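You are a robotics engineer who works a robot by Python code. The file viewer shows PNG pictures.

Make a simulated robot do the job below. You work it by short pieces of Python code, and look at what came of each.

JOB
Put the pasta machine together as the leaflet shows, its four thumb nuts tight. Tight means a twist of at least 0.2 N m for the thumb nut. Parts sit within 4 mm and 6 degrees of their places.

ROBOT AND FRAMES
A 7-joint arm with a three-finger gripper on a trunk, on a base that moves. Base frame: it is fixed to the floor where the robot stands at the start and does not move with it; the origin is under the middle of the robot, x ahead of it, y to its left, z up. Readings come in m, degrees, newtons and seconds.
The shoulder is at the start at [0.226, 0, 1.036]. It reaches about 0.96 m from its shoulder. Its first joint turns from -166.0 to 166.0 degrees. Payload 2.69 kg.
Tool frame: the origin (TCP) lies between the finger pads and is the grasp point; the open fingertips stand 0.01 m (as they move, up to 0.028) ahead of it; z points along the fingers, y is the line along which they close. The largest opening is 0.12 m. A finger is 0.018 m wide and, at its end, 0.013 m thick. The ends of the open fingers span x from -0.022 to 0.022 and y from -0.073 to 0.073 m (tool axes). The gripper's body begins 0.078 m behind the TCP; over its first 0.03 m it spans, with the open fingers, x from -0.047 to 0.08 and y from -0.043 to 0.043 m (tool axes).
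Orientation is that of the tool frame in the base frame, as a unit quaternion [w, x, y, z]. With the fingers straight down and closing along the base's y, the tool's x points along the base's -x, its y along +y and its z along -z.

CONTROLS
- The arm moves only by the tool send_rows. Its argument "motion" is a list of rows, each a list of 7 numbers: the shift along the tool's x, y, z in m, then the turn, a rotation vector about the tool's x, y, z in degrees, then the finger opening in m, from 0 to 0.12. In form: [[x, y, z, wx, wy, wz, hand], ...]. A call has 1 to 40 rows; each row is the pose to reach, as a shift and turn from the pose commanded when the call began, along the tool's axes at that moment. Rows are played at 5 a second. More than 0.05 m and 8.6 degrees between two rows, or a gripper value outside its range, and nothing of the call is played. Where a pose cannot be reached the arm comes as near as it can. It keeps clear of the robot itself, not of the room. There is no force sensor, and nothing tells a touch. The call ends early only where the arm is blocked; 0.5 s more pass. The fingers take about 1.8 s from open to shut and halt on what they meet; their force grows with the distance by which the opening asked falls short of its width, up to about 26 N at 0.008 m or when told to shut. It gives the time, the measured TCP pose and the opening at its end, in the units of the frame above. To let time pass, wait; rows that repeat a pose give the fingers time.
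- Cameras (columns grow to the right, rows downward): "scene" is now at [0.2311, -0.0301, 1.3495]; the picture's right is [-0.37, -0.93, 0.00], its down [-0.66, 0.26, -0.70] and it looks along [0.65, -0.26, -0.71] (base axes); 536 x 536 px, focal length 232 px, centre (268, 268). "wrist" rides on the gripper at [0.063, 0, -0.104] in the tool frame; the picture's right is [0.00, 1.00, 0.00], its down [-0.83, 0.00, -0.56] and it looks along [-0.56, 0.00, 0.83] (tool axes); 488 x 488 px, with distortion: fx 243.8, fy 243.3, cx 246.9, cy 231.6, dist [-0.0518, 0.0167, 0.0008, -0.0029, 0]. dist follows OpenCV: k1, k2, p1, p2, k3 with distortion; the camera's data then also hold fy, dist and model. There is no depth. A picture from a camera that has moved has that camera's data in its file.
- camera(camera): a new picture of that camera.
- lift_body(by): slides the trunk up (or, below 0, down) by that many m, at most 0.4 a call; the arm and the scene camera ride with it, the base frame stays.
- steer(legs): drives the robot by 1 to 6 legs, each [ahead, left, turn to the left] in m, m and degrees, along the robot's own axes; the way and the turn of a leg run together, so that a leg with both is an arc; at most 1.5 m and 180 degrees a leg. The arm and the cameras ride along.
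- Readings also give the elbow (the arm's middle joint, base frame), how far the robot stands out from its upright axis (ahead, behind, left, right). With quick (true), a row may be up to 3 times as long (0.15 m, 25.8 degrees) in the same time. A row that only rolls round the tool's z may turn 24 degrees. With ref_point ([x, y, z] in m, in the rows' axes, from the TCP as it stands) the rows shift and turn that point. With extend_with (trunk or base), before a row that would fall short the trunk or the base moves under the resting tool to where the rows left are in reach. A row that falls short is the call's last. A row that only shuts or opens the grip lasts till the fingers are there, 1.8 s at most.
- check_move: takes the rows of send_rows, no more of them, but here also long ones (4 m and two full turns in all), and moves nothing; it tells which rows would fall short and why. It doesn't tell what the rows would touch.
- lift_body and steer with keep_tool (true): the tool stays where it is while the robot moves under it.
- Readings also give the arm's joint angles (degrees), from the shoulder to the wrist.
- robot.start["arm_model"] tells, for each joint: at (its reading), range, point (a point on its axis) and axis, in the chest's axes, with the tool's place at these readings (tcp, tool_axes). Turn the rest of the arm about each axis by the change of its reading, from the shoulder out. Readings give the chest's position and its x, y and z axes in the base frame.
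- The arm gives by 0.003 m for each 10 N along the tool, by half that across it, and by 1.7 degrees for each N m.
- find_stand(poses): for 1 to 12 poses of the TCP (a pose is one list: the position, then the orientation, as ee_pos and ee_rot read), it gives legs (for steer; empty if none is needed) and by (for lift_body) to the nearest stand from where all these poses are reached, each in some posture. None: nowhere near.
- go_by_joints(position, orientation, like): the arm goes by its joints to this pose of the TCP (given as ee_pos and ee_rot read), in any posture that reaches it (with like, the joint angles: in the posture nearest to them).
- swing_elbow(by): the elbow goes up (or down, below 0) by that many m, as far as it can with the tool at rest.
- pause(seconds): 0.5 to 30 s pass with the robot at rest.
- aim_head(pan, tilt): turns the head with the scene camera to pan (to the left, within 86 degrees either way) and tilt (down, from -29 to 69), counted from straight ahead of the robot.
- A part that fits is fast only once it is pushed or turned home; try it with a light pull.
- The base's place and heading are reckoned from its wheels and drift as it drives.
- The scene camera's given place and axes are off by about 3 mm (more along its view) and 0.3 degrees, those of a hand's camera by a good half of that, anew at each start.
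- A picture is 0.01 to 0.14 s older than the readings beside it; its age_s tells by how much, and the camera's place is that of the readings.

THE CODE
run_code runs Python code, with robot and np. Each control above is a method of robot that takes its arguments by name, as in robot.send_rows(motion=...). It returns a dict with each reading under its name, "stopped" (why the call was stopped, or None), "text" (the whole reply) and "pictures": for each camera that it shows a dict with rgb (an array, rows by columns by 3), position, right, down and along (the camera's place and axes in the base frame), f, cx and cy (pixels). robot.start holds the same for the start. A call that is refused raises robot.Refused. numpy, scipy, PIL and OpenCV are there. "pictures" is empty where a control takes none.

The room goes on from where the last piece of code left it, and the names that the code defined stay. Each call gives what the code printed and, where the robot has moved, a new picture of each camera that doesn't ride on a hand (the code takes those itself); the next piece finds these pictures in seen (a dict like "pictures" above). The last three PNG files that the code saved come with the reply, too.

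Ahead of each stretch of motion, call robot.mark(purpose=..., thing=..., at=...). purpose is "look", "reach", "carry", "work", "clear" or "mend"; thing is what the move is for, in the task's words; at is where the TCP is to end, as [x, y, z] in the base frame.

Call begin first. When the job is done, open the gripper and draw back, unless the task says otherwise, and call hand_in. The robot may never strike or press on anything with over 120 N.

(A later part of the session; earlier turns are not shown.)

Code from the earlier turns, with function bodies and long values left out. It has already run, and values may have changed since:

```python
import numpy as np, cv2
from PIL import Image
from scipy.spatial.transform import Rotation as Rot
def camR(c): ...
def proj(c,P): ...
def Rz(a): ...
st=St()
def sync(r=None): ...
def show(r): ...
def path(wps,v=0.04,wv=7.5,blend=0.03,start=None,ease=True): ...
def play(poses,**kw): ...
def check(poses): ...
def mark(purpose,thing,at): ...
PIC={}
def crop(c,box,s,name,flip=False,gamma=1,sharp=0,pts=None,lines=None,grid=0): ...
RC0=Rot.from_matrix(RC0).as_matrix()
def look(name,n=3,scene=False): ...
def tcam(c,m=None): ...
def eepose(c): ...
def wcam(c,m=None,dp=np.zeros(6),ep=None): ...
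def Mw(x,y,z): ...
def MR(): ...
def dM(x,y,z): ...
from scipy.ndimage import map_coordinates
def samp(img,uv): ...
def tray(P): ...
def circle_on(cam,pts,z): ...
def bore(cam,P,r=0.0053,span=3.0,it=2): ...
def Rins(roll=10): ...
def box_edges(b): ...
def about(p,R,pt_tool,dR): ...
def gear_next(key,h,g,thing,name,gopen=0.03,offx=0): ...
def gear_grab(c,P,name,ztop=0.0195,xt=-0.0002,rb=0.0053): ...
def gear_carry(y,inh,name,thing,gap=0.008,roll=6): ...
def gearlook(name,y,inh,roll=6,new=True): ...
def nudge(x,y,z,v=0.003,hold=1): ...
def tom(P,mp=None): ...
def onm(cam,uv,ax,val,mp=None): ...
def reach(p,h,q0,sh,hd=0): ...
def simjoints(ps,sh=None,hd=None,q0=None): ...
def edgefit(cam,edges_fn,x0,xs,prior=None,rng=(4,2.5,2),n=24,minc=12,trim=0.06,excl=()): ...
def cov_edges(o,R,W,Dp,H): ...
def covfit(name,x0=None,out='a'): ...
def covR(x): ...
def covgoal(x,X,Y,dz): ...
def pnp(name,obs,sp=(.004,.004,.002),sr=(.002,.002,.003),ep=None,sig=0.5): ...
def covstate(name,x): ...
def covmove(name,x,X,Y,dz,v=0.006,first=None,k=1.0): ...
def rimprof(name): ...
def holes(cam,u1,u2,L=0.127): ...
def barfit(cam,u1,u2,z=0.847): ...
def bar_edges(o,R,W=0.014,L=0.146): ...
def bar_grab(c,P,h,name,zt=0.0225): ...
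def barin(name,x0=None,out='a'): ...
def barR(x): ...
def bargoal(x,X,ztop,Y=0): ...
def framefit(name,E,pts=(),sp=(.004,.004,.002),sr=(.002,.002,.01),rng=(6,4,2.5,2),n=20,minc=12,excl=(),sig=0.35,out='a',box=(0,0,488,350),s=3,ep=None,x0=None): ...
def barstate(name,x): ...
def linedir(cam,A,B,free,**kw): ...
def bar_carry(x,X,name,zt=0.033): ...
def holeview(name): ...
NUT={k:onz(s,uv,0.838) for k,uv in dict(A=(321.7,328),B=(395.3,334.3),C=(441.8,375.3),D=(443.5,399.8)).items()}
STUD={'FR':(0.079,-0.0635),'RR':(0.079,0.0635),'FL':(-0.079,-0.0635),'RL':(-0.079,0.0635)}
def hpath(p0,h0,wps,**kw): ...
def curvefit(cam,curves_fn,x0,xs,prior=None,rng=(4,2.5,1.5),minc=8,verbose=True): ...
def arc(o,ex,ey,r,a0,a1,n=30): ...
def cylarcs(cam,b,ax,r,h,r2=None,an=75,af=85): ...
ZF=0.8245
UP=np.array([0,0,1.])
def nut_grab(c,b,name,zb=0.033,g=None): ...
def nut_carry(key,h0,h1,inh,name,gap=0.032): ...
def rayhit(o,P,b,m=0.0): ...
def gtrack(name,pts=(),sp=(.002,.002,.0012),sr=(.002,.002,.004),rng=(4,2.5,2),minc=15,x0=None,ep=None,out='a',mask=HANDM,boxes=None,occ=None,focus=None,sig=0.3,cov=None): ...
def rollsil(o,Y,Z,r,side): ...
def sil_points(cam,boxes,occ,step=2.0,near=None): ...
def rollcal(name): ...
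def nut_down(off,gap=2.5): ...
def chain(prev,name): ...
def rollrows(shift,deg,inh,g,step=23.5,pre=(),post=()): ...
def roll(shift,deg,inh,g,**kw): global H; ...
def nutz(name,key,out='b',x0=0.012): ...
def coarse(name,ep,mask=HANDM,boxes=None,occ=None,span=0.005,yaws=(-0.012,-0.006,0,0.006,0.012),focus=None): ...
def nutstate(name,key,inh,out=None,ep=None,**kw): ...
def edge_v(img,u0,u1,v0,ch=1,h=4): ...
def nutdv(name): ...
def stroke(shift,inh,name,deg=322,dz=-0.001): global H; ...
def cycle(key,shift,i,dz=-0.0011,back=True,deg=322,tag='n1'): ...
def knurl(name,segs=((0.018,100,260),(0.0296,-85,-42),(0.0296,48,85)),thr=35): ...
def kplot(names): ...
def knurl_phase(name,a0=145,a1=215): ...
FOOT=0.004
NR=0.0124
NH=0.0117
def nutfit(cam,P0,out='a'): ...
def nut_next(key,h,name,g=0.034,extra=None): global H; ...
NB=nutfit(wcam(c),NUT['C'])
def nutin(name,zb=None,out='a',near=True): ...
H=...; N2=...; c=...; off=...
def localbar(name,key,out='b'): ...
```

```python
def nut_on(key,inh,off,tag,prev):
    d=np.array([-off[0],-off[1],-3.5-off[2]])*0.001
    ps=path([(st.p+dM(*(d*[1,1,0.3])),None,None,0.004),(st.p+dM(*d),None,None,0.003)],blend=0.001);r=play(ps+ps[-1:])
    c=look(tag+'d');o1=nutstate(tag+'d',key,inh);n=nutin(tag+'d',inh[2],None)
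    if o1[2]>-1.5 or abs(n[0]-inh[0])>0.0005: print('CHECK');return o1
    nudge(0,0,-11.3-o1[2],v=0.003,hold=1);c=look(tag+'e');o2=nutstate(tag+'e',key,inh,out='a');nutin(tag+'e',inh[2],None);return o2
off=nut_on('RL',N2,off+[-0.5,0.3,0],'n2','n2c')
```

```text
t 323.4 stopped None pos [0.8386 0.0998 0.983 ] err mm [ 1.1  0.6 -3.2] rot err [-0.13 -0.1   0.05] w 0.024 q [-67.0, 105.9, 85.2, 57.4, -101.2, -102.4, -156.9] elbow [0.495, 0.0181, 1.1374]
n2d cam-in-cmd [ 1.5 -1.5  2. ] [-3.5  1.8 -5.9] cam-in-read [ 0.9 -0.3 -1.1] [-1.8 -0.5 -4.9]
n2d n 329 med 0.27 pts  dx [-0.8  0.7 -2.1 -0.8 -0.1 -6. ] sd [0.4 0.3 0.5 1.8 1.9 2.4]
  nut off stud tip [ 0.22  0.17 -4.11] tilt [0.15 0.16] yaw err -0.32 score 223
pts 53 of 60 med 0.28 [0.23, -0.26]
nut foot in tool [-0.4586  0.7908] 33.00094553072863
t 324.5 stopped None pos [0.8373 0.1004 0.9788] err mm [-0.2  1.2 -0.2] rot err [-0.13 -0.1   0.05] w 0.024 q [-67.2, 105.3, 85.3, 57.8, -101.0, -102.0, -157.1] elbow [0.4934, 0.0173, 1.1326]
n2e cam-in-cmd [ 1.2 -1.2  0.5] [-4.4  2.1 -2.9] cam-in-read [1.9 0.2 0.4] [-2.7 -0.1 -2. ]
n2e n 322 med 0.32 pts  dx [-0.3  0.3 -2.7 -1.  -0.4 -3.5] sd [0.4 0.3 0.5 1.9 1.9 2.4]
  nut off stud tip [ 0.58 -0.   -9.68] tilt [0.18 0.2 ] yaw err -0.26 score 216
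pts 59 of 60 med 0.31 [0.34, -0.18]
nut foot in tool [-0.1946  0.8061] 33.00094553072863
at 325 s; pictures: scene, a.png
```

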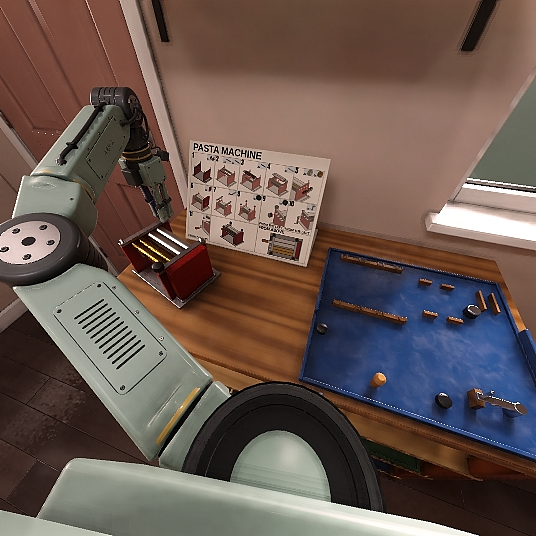

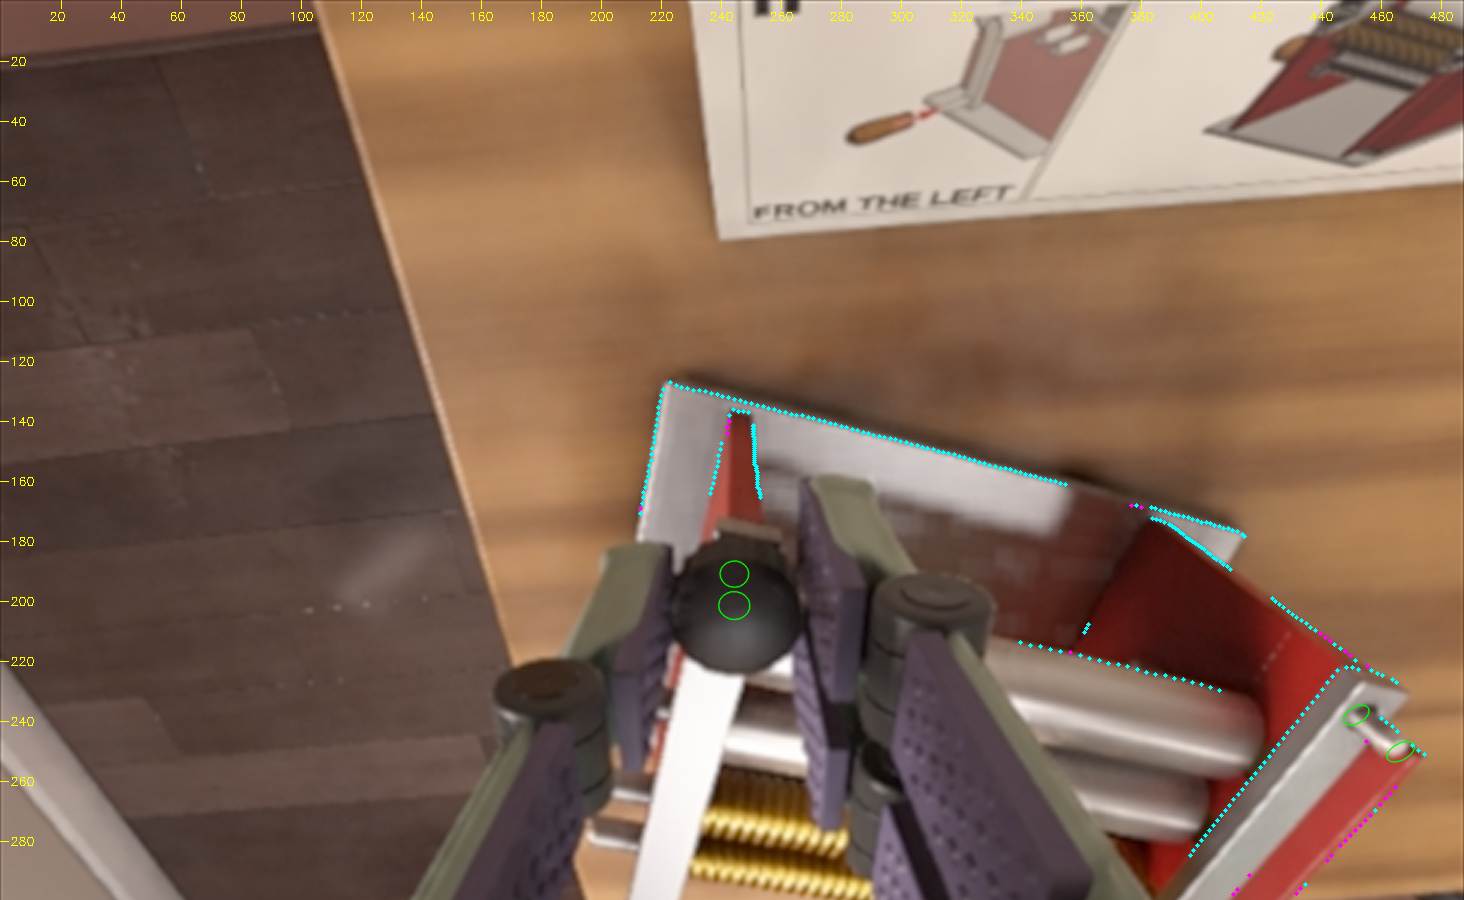

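```python
REFP=np.array([0,0.00035,0.0])
def ramp(a0,a1,step=23.5):
    n=int(np.ceil(abs(a1-a0)/step+0.5));a=np.r_[0.5,np.ones(n-1)].cumsum();return a0+(a1-a0)*a/a[-1]
def screw(back,fwd,dz,lat=(0,0,0),ref=REFP):
    "open, wind back, grip, press by dz, turn forward"
    global H
    s0=st.R.T@np.array(lat,float);s1=s0+st.R.T@np.array([0,0,dz]);rows=[]
    if back: rows+=[[0,0,0,0,0,0,0.031]]+([[*s0,0,0,0,0.031]] if np.any(lat) else [])+[[*s0,0,0,-a,0.031] for a in ramp(0,back)]+[[*s0,0,0,-back,0.031],[*s0,0,0,-back,0.0]]
    if dz or not back: rows+=[[*s1,0,0,-back,0.0]]
    rows+=[[*s1,0,0,a,0.0] for a in ramp(-back,fwd-back)]
    r=robot.send_rows(motion=[[float(v) for v in w] for w in rows],ref_point=[float(v) for v in ref])
    P=st.p+st.R@ref+np.array(lat)+[0,0,dz];st.R=st.R@Rz(fwd-back);st.p=P-st.R@ref;st.g=0;H-=fwd-back;show(r)
    if r['stopped']: print(r['text']);sync(r)
    return r
def strokes(key,tag,inh,n=4,deg=322):
    for i in range(n):
        r=screw(deg if i else 0,deg,-0.0011 if i else 0)
        if r['stopped']: break
        c=look(f'{tag}s{i}');nutstate(f'{tag}s{i}',key,inh);nutin(f'{tag}s{i}',inh[2],None)
mark('work','thumb nut',st.p-[0,0,0.004])
strokes('RL','n2',N2)
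Image.fromarray(np.hstack([crop(PIC[f'n2s{i}'],(210,165,280,235),5,None,gamma=0.45,sharp=1.0) for i in range(4)])).save('b.png')
```

```text
t 328.2 stopped None pos [0.8371 0.0997 0.9777] err mm [-0.2  0.5 -1.3] rot err [ 0.25 -0.07 -0.04] w 0.024 q [-66.6, 101.1, 77.7, 58.1, -93.0, -106.3, 164.3] elbow [0.4975, 0.0228, 1.1111]
n2s0 cam-in-cmd [ 1.6 -0.2  2.8] [ 3.1 -0.5 -4.7] cam-in-read [ 1.9 -0.   1.7] [-0.4 -3.3 -5.4]
n2s0 n 200 med 0.3 pts  dx [-0.8  0.1 -1.5 -0.6  0.  -6.4] sd [0.5 0.4 0.8 1.9 2.  2.9]
  nut off stud tip [  0.64   0.12 -10.23] tilt [-0.13 -0.1 ] yaw err -0.42 score 148
pts 59 of 60 med 0.27 [0.25, -0.26]
nut foot in tool [-0.3494  0.7483] 33.00094553072863
t 336.3 stopped None pos [0.8377 0.1003 0.9762] err mm [ 0.4  1.1 -1.7] rot err [ 0.04  0.36 -0.16] w 0.024 q [-66.6, 100.3, 77.1, 58.3, -92.1, -106.6, 164.3] elbow [0.4994, 0.0208, 1.1083]
n2s1 cam-in-cmd [1.7 1.  2.6] [ 3.9 -3.5 -0.3] cam-in-read [0.3 1.4 0.5] [ 0.7  2.  -3. ]
n2s1 n 197 med 0.23 pts  dx [-1.   0.7 -2.1 -0.4  0.1 -5.5] sd [0.5 0.3 0.7 1.9 2.  2.9]
  nut off stud tip [  0.51  -0.12 -11.76] tilt [ 0.1  -0.32] yaw err -0.56 score 160
pts 59 of 60 med 0.26 [0.21, -0.26]
nut foot in tool [-0.436   0.8355] 33.00094553072863
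t 344.5 stopped None pos [0.8388 0.0991 0.9746] err mm [ 1.5 -0.1 -2.2] rot err [ 0.18  0.27 -0.16] w 0.0243 q [-66.7, 100.7, 77.4, 58.3, -92.5, -106.4, 164.3] elbow [0.5009, 0.0225, 1.1045]
n2s2 cam-in-cmd [ 1.6 -0.1  2.8] [ 5.9 -0.4 -0.6] cam-in-read [-0.1 -1.4  0.4] [ 1.2  2.7 -3.3]
n2s2 n 202 med 0.25 pts  dx [-1.9  0.3 -1.8 -0.6  0.1 -6.2] sd [0.5 0.3 0.8 1.9 2.  2.9]
  nut off stud tip [  0.95  -0.36 -13.09] tilt [-0.07 -0.3 ] yaw err -0.59 score 155
pts 58 of 60 med 0.2 [0.12, -0.16]
nut foot in tool [-0.2967  0.7911] 33.00094553072863
t 352.6 stopped None pos [0.8378 0.0997 0.9746] err mm [ 0.5  0.5 -1.1] rot err [ 0.11  0.02 -0.27] w 0.0242 q [-66.8, 101.0, 78.1, 58.6, -93.3, -105.9, 164.4] elbow [0.4977, 0.0203, 1.1099]
n2s3 cam-in-cmd [0.4 0.1 2.8] [ 3.8 -0.5  0.3] cam-in-read [-0.2 -0.1  1.7] [ 1.8 -0.9 -4.4]
n2s3 n 199 med 0.26 pts  dx [-0.8  0.6 -2.7 -0.5  0.1 -6.4] sd [0.5 0.3 0.7 1.9 2.  2.9]
  nut off stud tip [  0.64  -0.15 -14.54] tilt [-0.07 -0.13] yaw err -0.68 score 157
pts 60 of 60 med 0.21 [-0.05, 0.05]
nut foot in tool [-0.8439  0.8434] 33.00094553072863
at 353 s; pictures: scene, b.png
```

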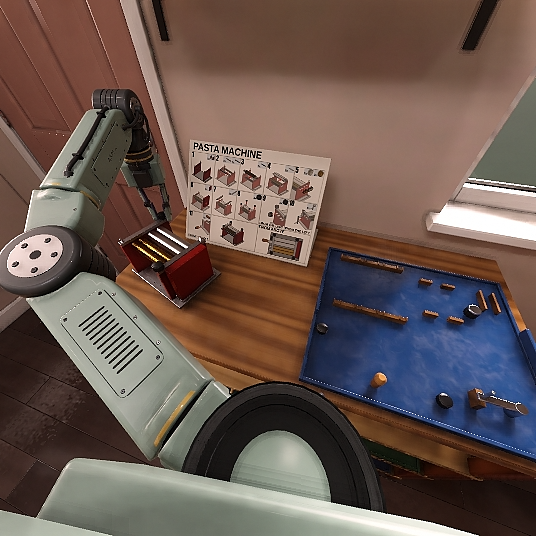

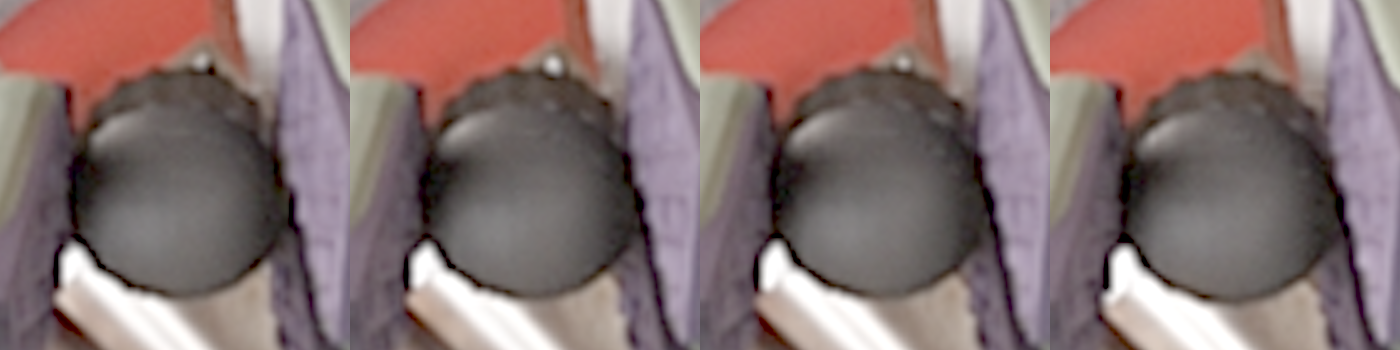

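```python
import inspect
mark('work','thumb nut',st.p)
r=screw(200,190,-0.0004)
c=look('n2t0');nutstate('n2t0','RL',N2);nutin('n2t0',N2[2],'a');print(knurl_phase('n2t0'),knurl_phase('n2s3'))
```

```text
t 358.5 stopped None pos [0.8359 0.0994 0.9728] err mm [-1.3  0.3 -2.5] rot err [-0.03  0.11  0.24] w 0.0242 q [-66.8, 100.4, 76.9, 58.6, -92.4, -106.7, 153.8] elbow [0.4974, 0.0227, 1.1033]
n2t0 cam-in-cmd [-0.7 -0.4  2.8] [ 0.1 -3.7 -7.5] cam-in-read [0.1 0.8 0.2] [-0.5 -1.8 -3.2]
n2t0 n 224 med 0.22 pts  dx [-1.2  0.4 -2.2 -1.   0.3 -7.2] sd [0.4 0.3 0.6 1.8 1.9 2.7]
  nut off stud tip [  2.26  -1.25 -15.05] tilt [ 0.2  -0.09] yaw err -0.25 score 173
pts 55 of 60 med 0.23 [0.09, -0.05]
nut foot in tool [0.8935 0.7202] 33.00094553072863
(3.3, 0.1) (-0.1, 0.04)
at 359 s; pictures: scene, a.png
```

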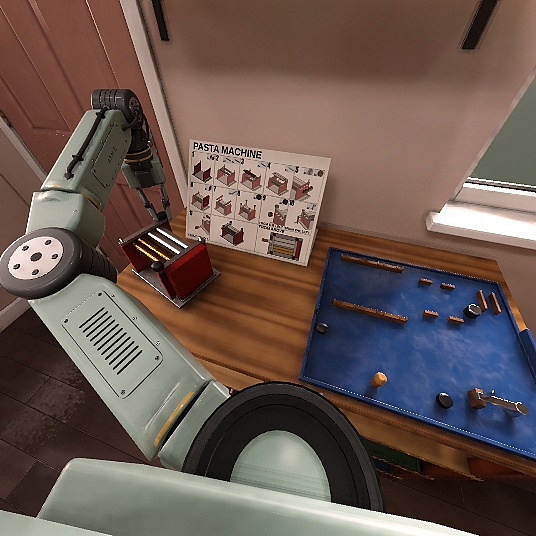

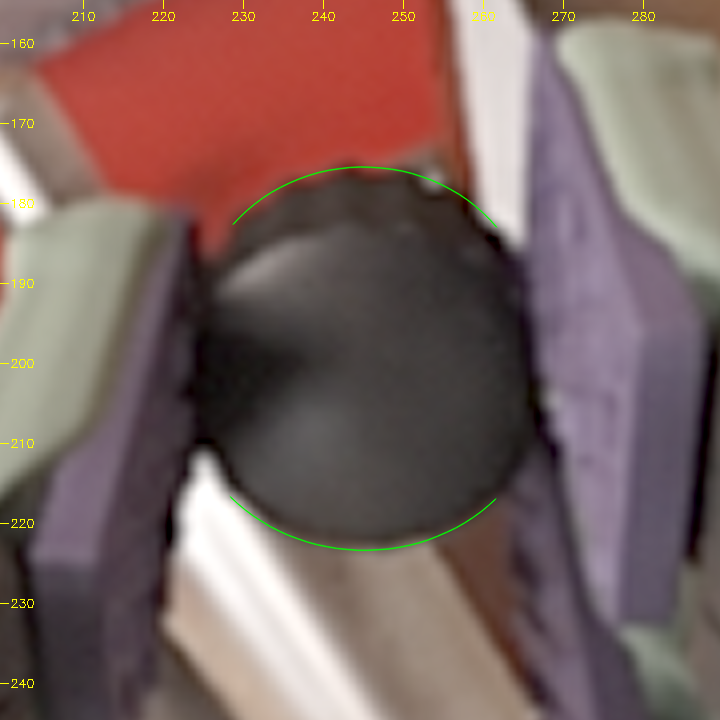

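```python
r=screw(0,10,0)
c=look('n2t1');nutstate('n2t1','RL',N2);print(knurl_phase('n2t1'),knurl_phase('n2t0'))
from PIL import Image
ims=[]
for n in ['n2t0','n2t1']:
    crop(tcam(PIC[n]),(215,165,275,230),10,'a',grid=10,gamma=0.45,sharp=0.8)
    ims.append(Image.open('a.png').copy())
W=Image.new('RGB',(ims[0].width*2,ims[0].height));W.paste(ims[0],(0,0));W.paste(ims[1],(ims[0].width,0));W.save('a.png')
```

```text
t 359.4 stopped None pos [0.8361 0.0997 0.9727] err mm [-1.2  0.5 -2.6] rot err [-0.18  0.31  0.07] w 0.0242 q [-66.9, 100.2, 77.2, 58.7, -92.5, -106.4, 163.8] elbow [0.4989, 0.0253, 1.1078]
n2t1 cam-in-cmd [-0.1 -0.3  2.9] [-3.1 -4.8 -8.5] cam-in-read [ 0.2  0.8 -0.1] [-2.4  1.5 -7.3]
n2t1 n 205 med 0.25 pts  dx [-1.   0.7 -2.  -0.6  0.1 -6.2] sd [0.5 0.3 0.8 1.9 2.  2.8]
  nut off stud tip [  1.87  -1.19 -14.83] tilt [ 0.36 -0.11] yaw err -0.25 score 161
(4.0, 0.18) (3.3, 0.1)
at 359 s; pictures: scene, a.png
```

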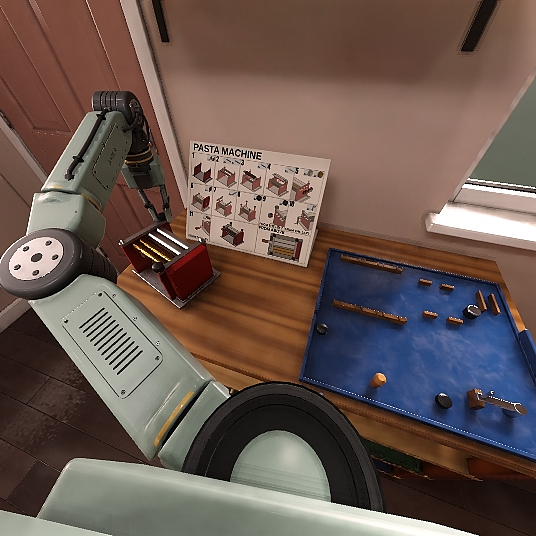

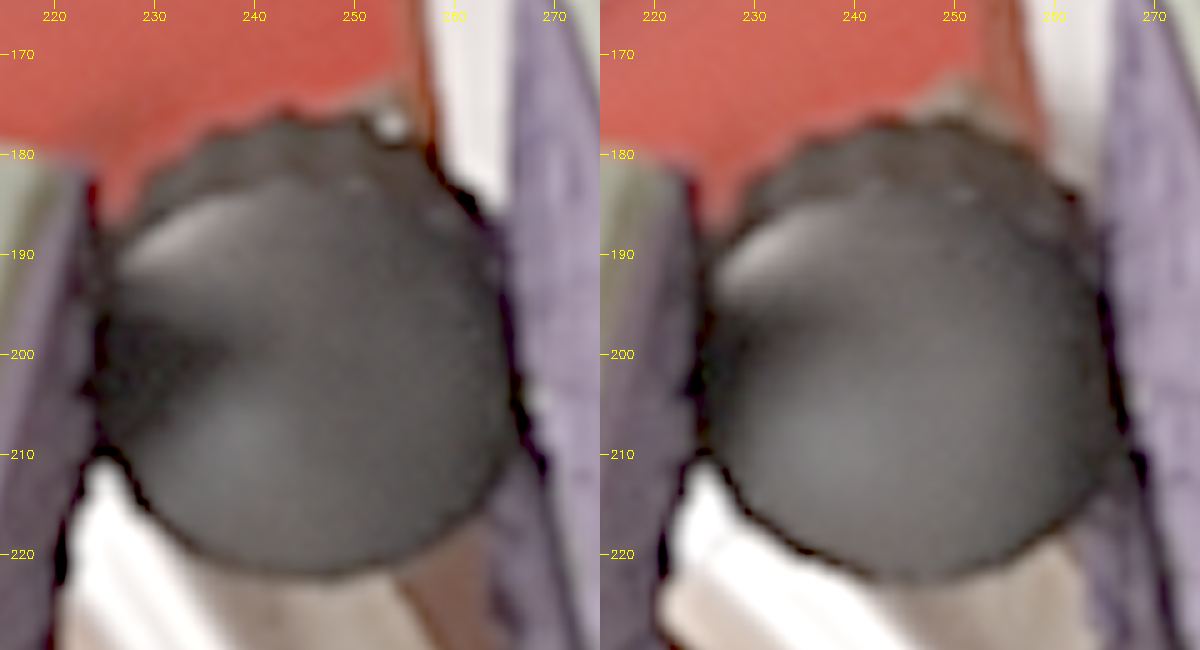

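```python
def kn_near(name,z=0.029,a0=-45,a1=25):
    tc=tcam(PIC[name]);img=tc['f32'];A=np.radians(np.arange(a0,a1,0.5));rs=np.arange(0.009,0.017,0.00005)
    P=np.stack([0.0005+rs[None]*np.cos(A)[:,None],0.0007+rs[None]*np.sin(A)[:,None],np.full((len(A),len(rs)),z)],-1);uv=proj(tc,P.reshape(-1,3)).reshape(len(A),-1,2)
    I=np.stack([map_coordinates(img[...,k],[uv[...,1],uv[...,0]],order=3) for k in range(3)],-1)
    return I
rows=[]
for n in ['n2s2','n2s3','n2t0','n2t1','n1t0','n1t1']:
    I=kn_near(n,a0=-70,a1=70);rows.append((np.clip(I.transpose(1,0,2)[::-1]/255,0,1)**0.55*255).astype(np.uint8));rows.append(np.zeros((3,I.shape[0],3),np.uint8))
im=Image.fromarray(np.vstack(rows));im=im.resize((im.width*4,im.height));
from PIL import ImageDraw
d=ImageDraw.Draw(im)
for a in range(-70,70,10): d.line([((a+70)*8,0),((a+70)*8,im.height)],fill=(0,255,0),width=1);d.text(((a+70)*8+2,2),str(a),fill=(255,255,0))
im.save('a.png')
```

```text
at 359 s; pictures: a.png
```

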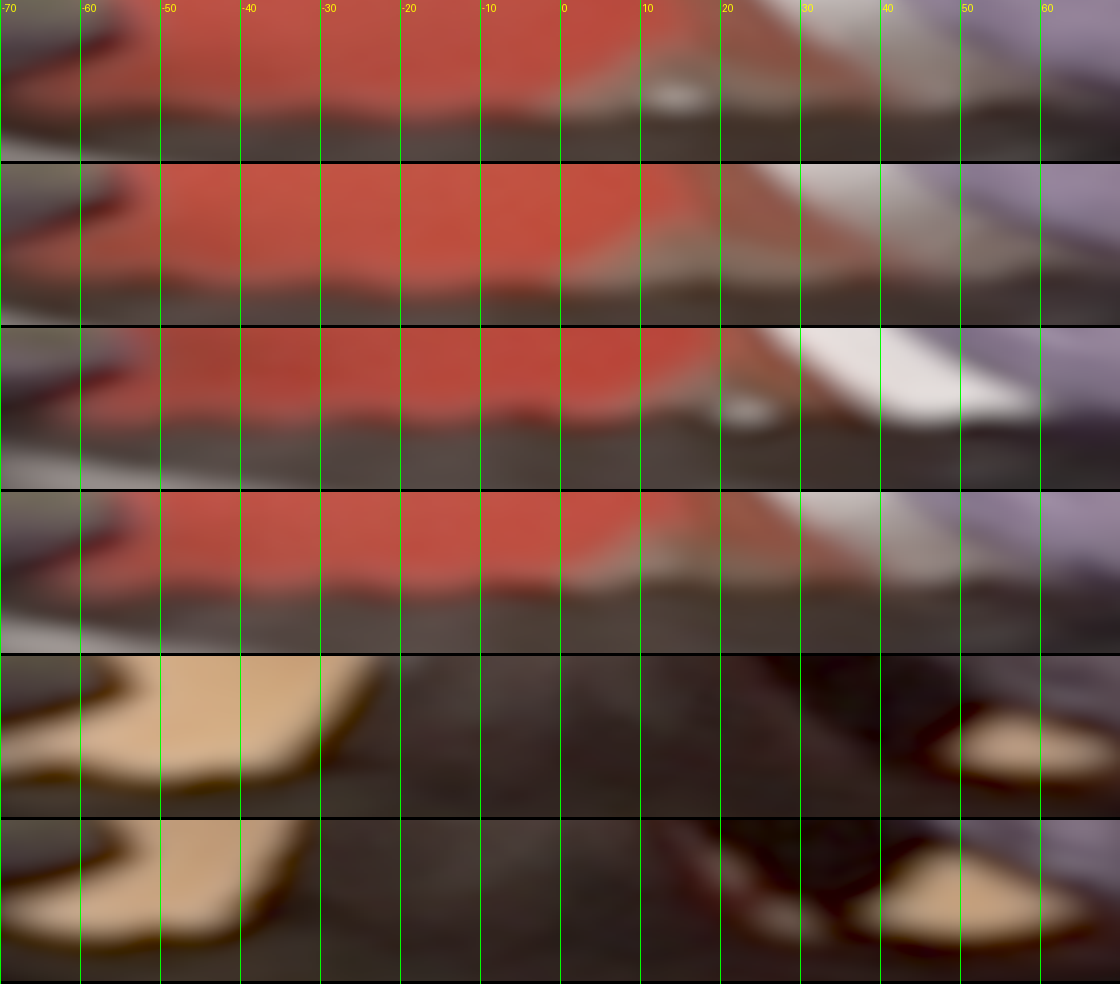

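```python
r=screw(180,170,0)
c=look('n2t2');nutstate('n2t2','RL',N2)
r=screw(0,10,0)
c=look('n2t3');nutstate('n2t3','RL',N2);print(knurl_phase('n2t2'),knurl_phase('n2t3'))
def unroll(names,out='a',z=0.029,a0=-70,a1=70):
    rows=[]
    for n in names:
        I=kn_near(n,z=z,a0=a0,a1=a1);rows.append((np.clip(I.transpose(1,0,2)[::-1]/255,0,1)**0.55*255).astype(np.uint8));rows.append(np.zeros((3,I.shape[0],3),np.uint8))
    im=Image.fromarray(np.vstack(rows));im=im.resize((im.width*4,im.height));d=ImageDraw.Draw(im)
    for a in range(a0,a1,10): d.line([((a-a0)*8,0),((a-a0)*8,im.height)],fill=(0,255,0),width=1);d.text(((a-a0)*8+2,2),str(a),fill=(255,255,0))
    im.save(out+'.png')
unroll(['n2t0','n2t1','n2t2','n2t3'])
```

```text
t 364.8 stopped None pos [0.8364 0.0994 0.973 ] err mm [-0.8  0.3 -2.3] rot err [-0.25  0.04  0.35] w 0.0244 q [-66.8, 100.0, 76.7, 58.7, -92.1, -106.5, 153.5] elbow [0.5005, 0.0256, 1.1039]
n2t2 cam-in-cmd [ 0.6 -2.   4.1] [ -3.7  -3.4 -13. ] cam-in-read [ 0.9 -0.6  1.6] [-0.4 -0.3 -6.8]
n2t2 n 227 med 0.22 pts  dx [-0.9 -0.1 -2.1 -0.8  0.2 -5.2] sd [0.4 0.3 0.6 1.8 1.9 2.7]
  nut off stud tip [  1.74  -0.55 -15.44] tilt [0.31 0.09] yaw err 0.08 score 179
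t 365.7 stopped None pos [0.8366 0.0995 0.9728] err mm [-0.7  0.3 -2.5] rot err [0.07 0.25 0.32] w 0.0241 q [-67.0, 99.9, 77.2, 59.2, -92.1, -106.1, 163.5] elbow [0.4984, 0.0227, 1.1078]
n2t3 cam-in-cmd [-0.3 -0.5  2.5] [  2.5  -4.4 -10.1] cam-in-read [-0.2  0.2 -0.2] [-0.3 -0.9 -4.6]
n2t3 n 203 med 0.25 pts  dx [-0.3  0.6 -2.9 -0.6  0.1 -6.3] sd [0.5 0.3 0.7 1.9 2.  2.8]
  nut off stud tip [  1.31  -0.63 -15.61] tilt [ 0.12 -0.26] yaw err -0.09 score 158
(-0.4, 0.23) (3.9, 0.13)
at 366 s; pictures: scene, a.png
```

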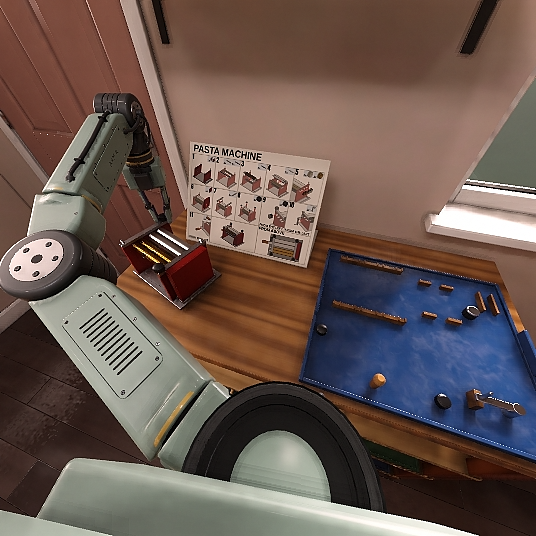

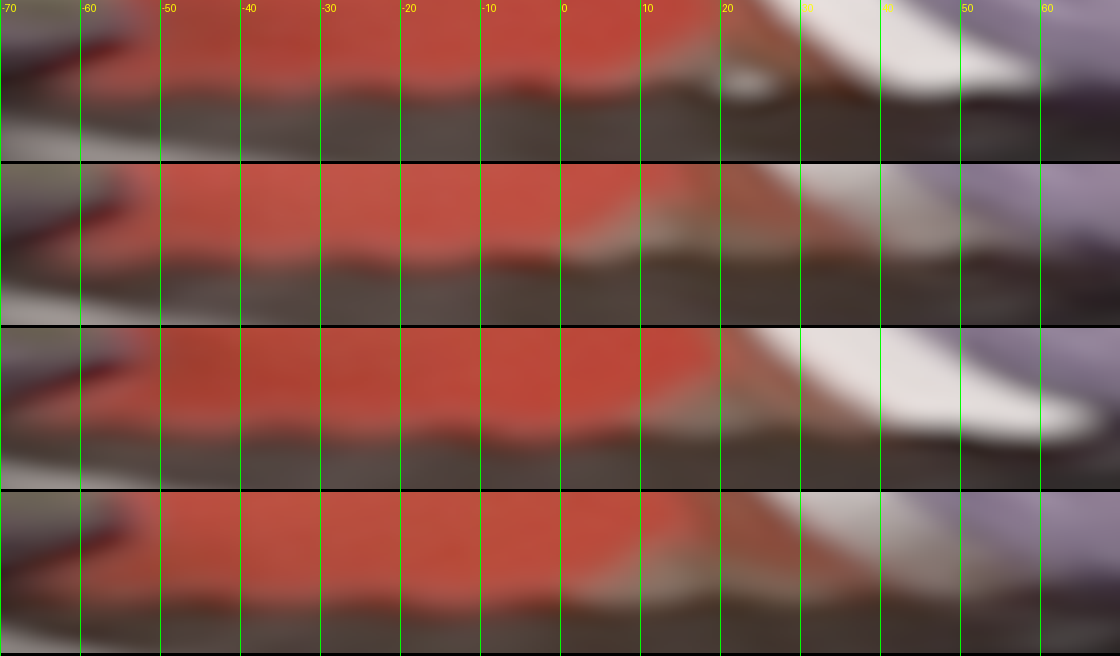

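```python
for n in ['n1s3','n1s4','n1s5','n1s6','n1t0','n1t1','n2e','n2s0','n2s1','n2s2','n2s3','n2t0','n2t1','n2t2','n2t3']:
    c=PIC[n]
    a=Rot.from_matrix((camR(c)@c['cmd_R']).T@RC0).as_rotvec()*57.3
    b=Rot.from_matrix(c['cmd_R'].T@c['ee_R']).as_rotvec()*57.3
    print(n,np.round(a,2),np.round(b,2),c['q'][6],c['w'])
```

```text
n1s3 [ 0.03 -0.1  -0.17] [0.11 0.01 0.16] 162.3 0.0237
n1s4 [ 0.19  0.13 -0.39] [ 0.11  0.12 -0.19] 162.1 0.0241
n1s5 [-0.23  0.11 -0.73] [-0.23 -0.01 -0.42] 160.9 0.0239
n1s6 [ 0.13  0.1  -0.34] [ 0.11  0.01 -0.07] 161.2 0.0241
n1t0 [-0.23 -0.02 -0.52] [-0.14 -0.08 -0.2 ] -156.8 0.0243
n1t1 [-0.2  -0.01 -0.82] [-0.21  0.08 -0.53] -147.8 0.0241
n2e [-0.25  0.12 -0.17] [-0.1   0.13 -0.05] -157.1 0.024
n2s0 [ 0.18 -0.03 -0.27] [0.2  0.16 0.04] 164.3 0.024
n2s1 [ 0.22 -0.2  -0.02] [ 0.18 -0.31  0.16] 164.3 0.024
n2s2 [ 0.34 -0.02 -0.04] [ 0.27 -0.18  0.16] 164.3 0.0243
n2s3 [ 0.22 -0.03  0.02] [0.11 0.02 0.27] 164.4 0.0242
n2t0 [ 0.   -0.21 -0.43] [ 0.03 -0.11 -0.24] 153.8 0.0242
n2t1 [-0.18 -0.28 -0.49] [-0.04 -0.36 -0.07] 163.8 0.0242
n2t2 [-0.21 -0.19 -0.74] [-0.19 -0.17 -0.35] 153.5 0.0244
n2t3 [ 0.14 -0.25 -0.58] [ 0.16 -0.2  -0.32] 163.5 0.0241
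at 366 s; pictures: none, as the robot has not moved
```

```python
c=nut_next('D',15,'n3a')
b=nutfit(wcam(c),NUT['D'])
```

```text
t 367.1 stopped None pos [0.8385 0.0986 0.9743] err mm [ 1.2 -0.6 -1. ] rot err [0.07 0.25 0.18] w 0.0318 q [-66.8, 99.9, 77.1, 58.9, -92.0, -106.3, 163.6] elbow [0.4986, 0.0236, 1.1076]
30
every row is in reach
t 373.5 stopped None pos [ 0.4946 -0.5992  0.886 ] err mm [-0.9 -0.1 -1. ] rot err [-0.23 -0.03  0.17] w 0.0331 q [-6.1, 107.1, 82.4, 131.5, -107.6, -84.1, -140.4] elbow [0.6761, -0.2845, 1.1502]
n3a cam-in-cmd [0.9 0.3 1.3] [ 3.   1.  -4.9] cam-in-read [ 0.1 -0.1  0.3] [-1.   0.4 -1.9]
pts 54 of 60 med 0.23 [-0.07, 0.09]
nut at [ 0.4941 -0.5995]
at 374 s; pictures: scene, a.png
```

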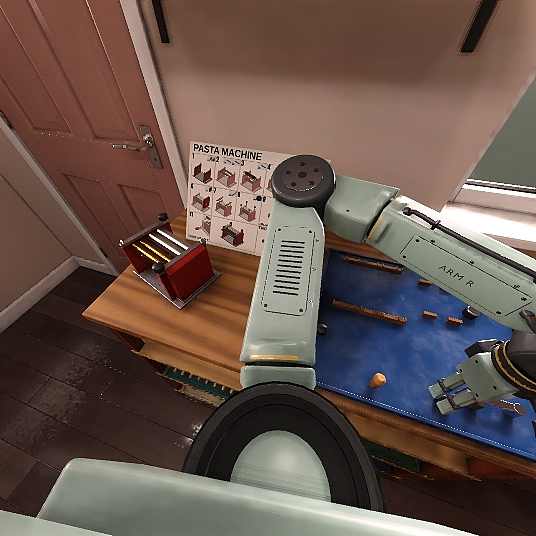

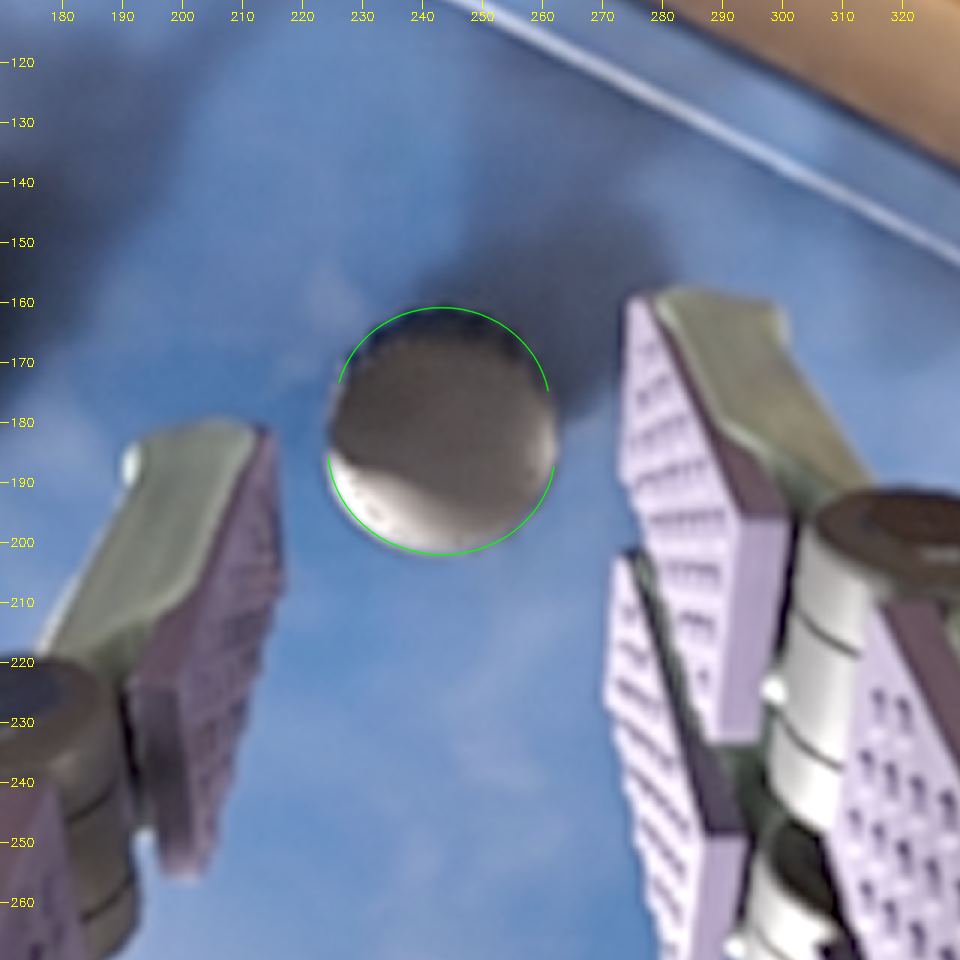

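```python
c=nut_grab(c,b,'n3b');N3=nutin('n3b',near=False)
Image.fromarray(np.clip(PIC['n3a']['f32'],0,255).astype(np.uint8)).resize((976,976),Image.LANCZOS).save('b.png')
```

```text
move [ 0.598  -1.3396 28.41  ]
t 375.5 stopped None pos [ 0.4942 -0.6     0.8586] err mm [-1.1  0.7  0. ] rot err [-0.34 -0.04  0.06] w 0.0238 q [-5.2, 105.2, 86.5, 132.3, -103.4, -82.2, -141.4] elbow [0.6798, -0.2924, 1.1348]
n3b cam-in-cmd [-0.4 -0.2  1.9] [ 4.9 -0.2 -5. ] cam-in-read [-1.2 -1.7  2. ] [-1. -1. -4.]
pts 29 of 30 med 0.23 [0.06]
nut foot in tool [0.5503 0.947 ] 33.22105137015852
at 376 s; pictures: scene, a.png, b.png
```

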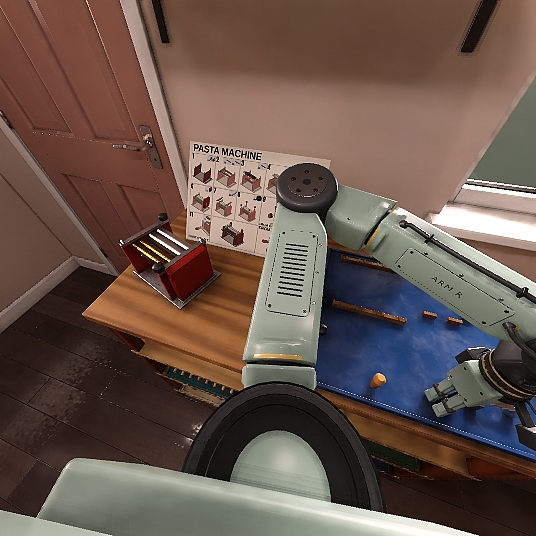

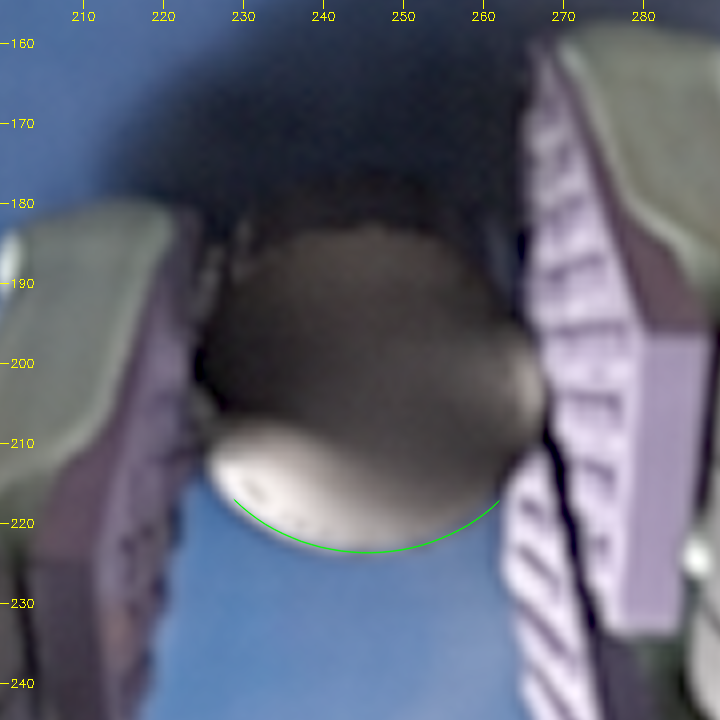

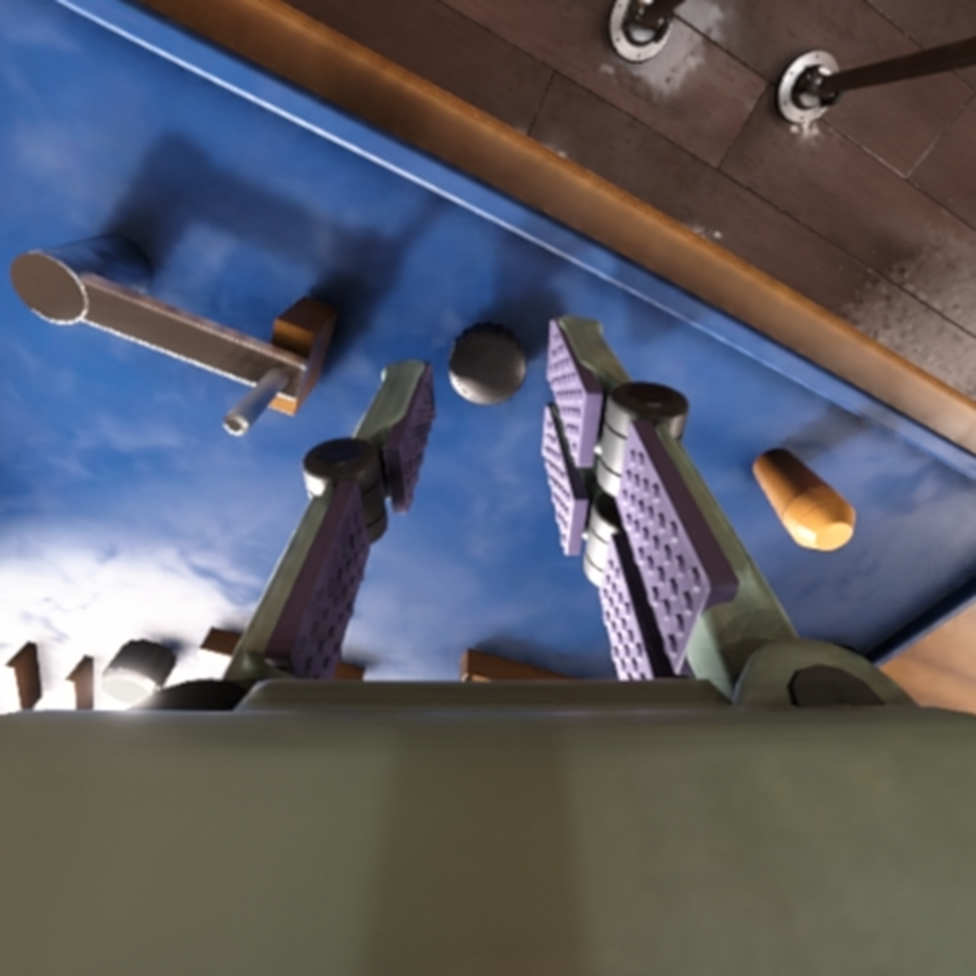

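```python
N3[1]=0.0008
c=nut_carry('RR',H,138,N3,'n3c',gap=0.012)
if c is not None:
    H=138
    n=nutin('n3c',N3[2],'a');off=nutstate('n3c','RR',N3,out='c');bs=localbar('n3c','RR')
```

```text
21
every row is in reach
t 380.2 stopped None pos [ 0.7626 -0.0387  0.996 ] err mm [ 1.  -0.4 -1.9] rot err [ 0.07 -0.15 -0.09] w 0.0238 q [-81.1, 109.1, 78.4, 95.9, -110.5, -98.8, -156.1] elbow [0.4126, 0.039, 1.1648]
n3c cam-in-cmd [0.5 0.4 2.8] [ 0.9  3.1 -3.5] cam-in-read [-0.5  0.4  1. ] [-1.7  1.9 -5.1]
pts 59 of 60 med 0.28 [0.41, -0.21]
nut foot in tool [0.5114 0.6786] 33.22105137015852
n3c n 343 med 0.22 pts  dx [-0.7  0.8 -0.3  0.4  0.3  1.7] sd [0.3 0.4 0.5 1.8 1.8 2.1]
  nut off stud tip [ 0.39 -0.2   9.38] tilt [-0.09  0.1 ] yaw err -0.02 score 232
edges 33 of 50 med 0.27 per edge [(9, -0.04), (9, -0.28), (10, 0.36), (5, 0.35)]
bar shift [0.6476 1.5165]
at 380 s; pictures: scene, a.png, c.png, b.png
```

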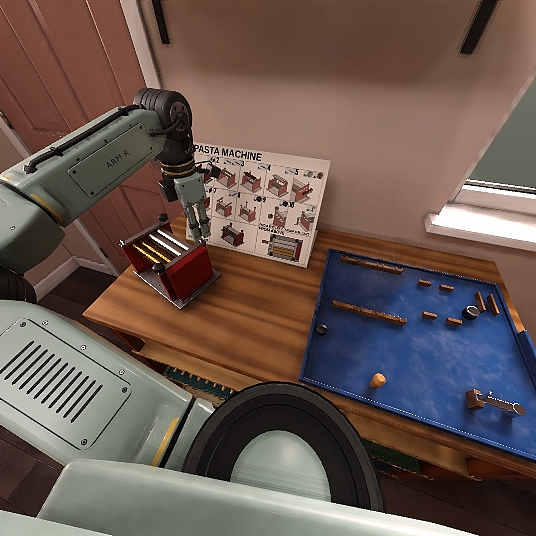

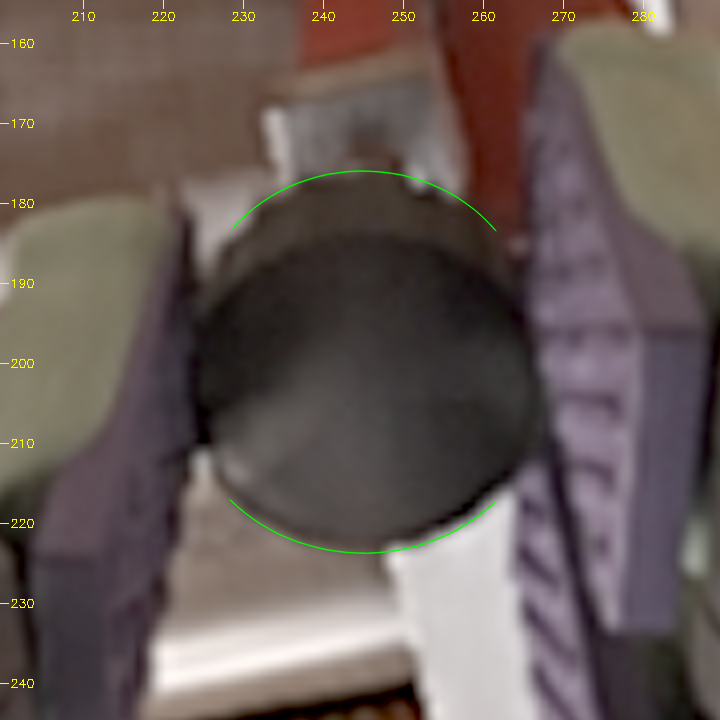

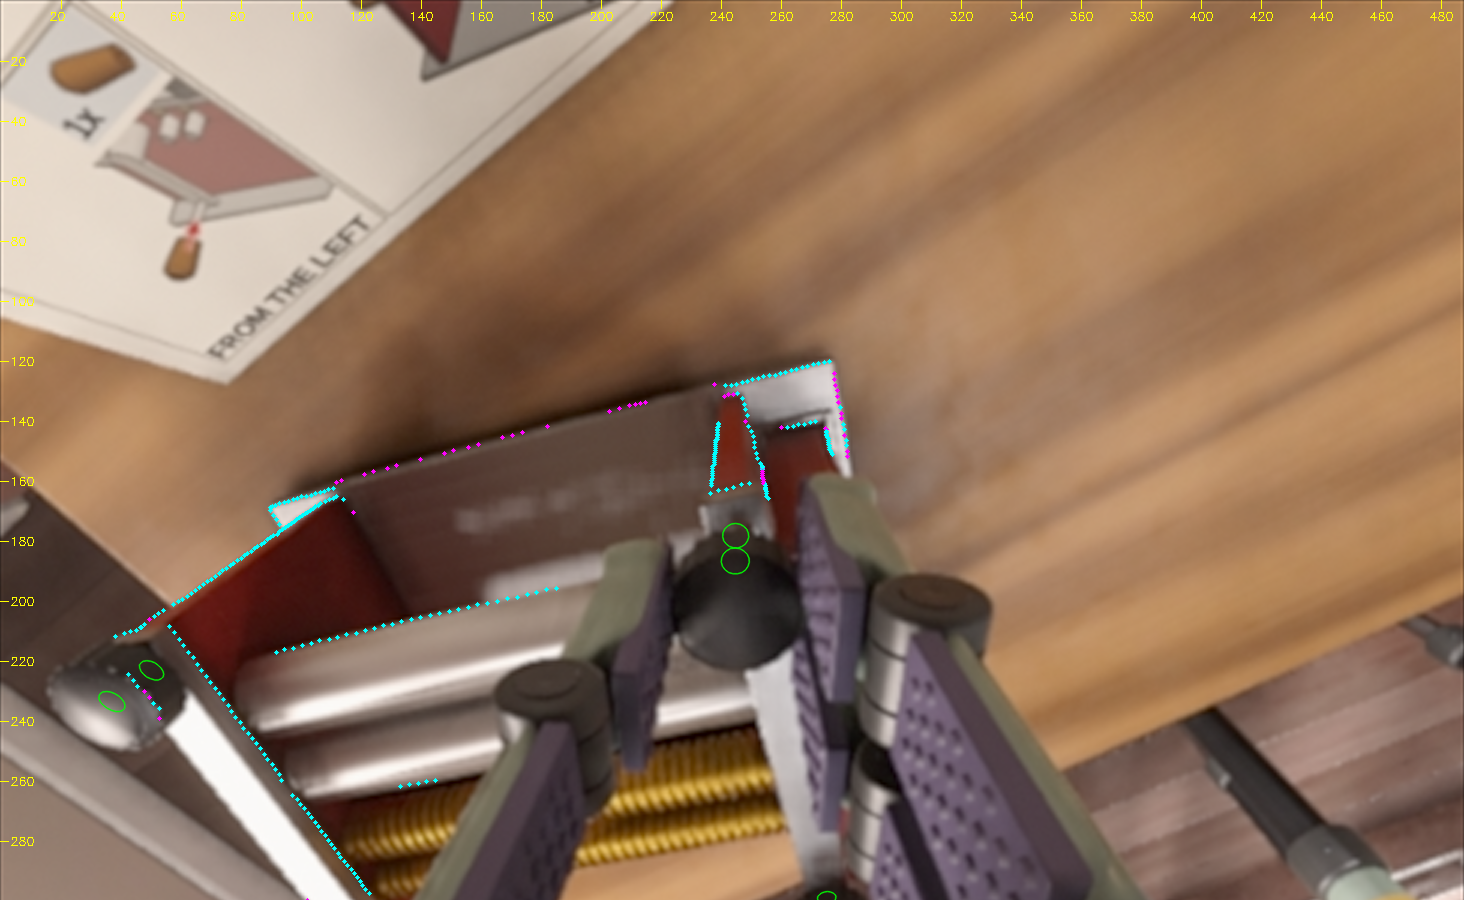

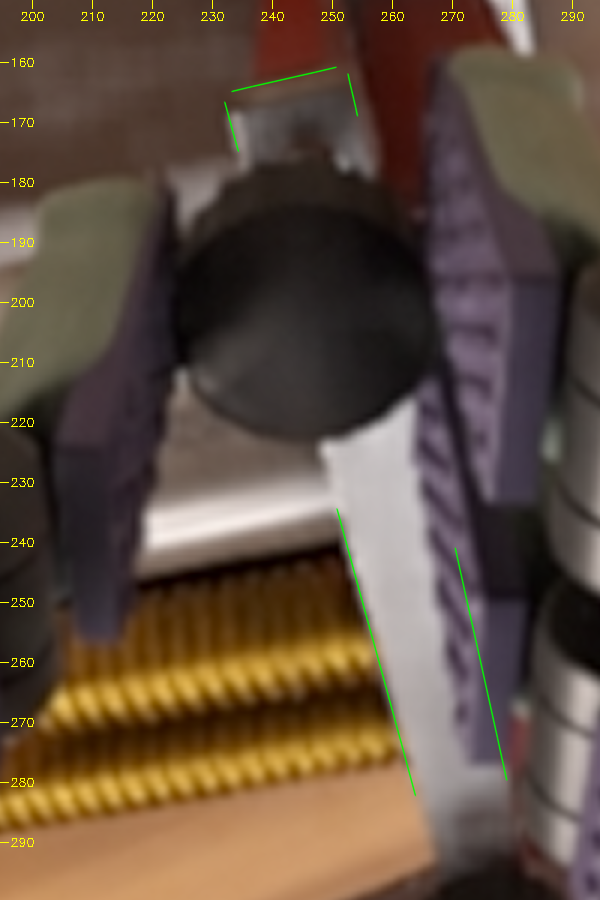

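```python
o=nut_on('RR',N3,np.array([0.1,-0.2,9.38]),'n3','n3c')
```

```text
t 381.5 stopped None pos [ 0.7617 -0.0384  0.9847] err mm [-0.1 -0.1 -0.3] rot err [-0.08 -0.21 -0.09] w 0.0238 q [-81.3, 108.1, 79.0, 96.8, -109.5, -98.0, -156.3] elbow [0.415, 0.0435, 1.1587]
n3d cam-in-cmd [ 1.1 -1.7  1.5] [ 2.   4.9 -4.3] cam-in-read [ 1.4 -2.1  1.4] [ 0.5  1.2 -5.9]
n3d n 351 med 0.24 pts  dx [-1.6  1.  -0.2  0.1  0.2  0.1] sd [0.3 0.4 0.5 1.9 1.8 2.2]
  nut off stud tip [-0.21 -0.7  -2.04] tilt [-0.05  0.24] yaw err -0.09 score 226
pts 58 of 60 med 0.31 [0.33, -0.23]
nut foot in tool [0.5697 0.7936] 33.22105137015852
t 382.8 stopped None pos [ 0.7616 -0.0377  0.9778] err mm [-0.2  0.6  2. ] rot err [-0.06 -0.47  0.06] w 0.0238 q [-81.4, 107.5, 79.3, 97.5, -108.9, -97.4, -156.6] elbow [0.4149, 0.0422, 1.1525]
n3e cam-in-cmd [ 0.7  0.8 -1.6] [ 2.2  7.  -2.9] cam-in-read [1.9 0.7 0.8] [-2.5  0.2 -1.9]
n3e n 322 med 0.29 pts  dx [-0.4  0.8 -0.4  0.2 -0.  -0.8] sd [0.3 0.4 0.5 1.9 1.8 2.3]
  nut off stud tip [ 0.18 -0.01 -8.84] tilt [-0.12  0.41] yaw err -0.11 score 199
pts 57 of 60 med 0.26 [0.21, -0.15]
nut foot in tool [0.7081 0.7761] 33.22105137015852
at 383 s; pictures: scene, a.png
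```

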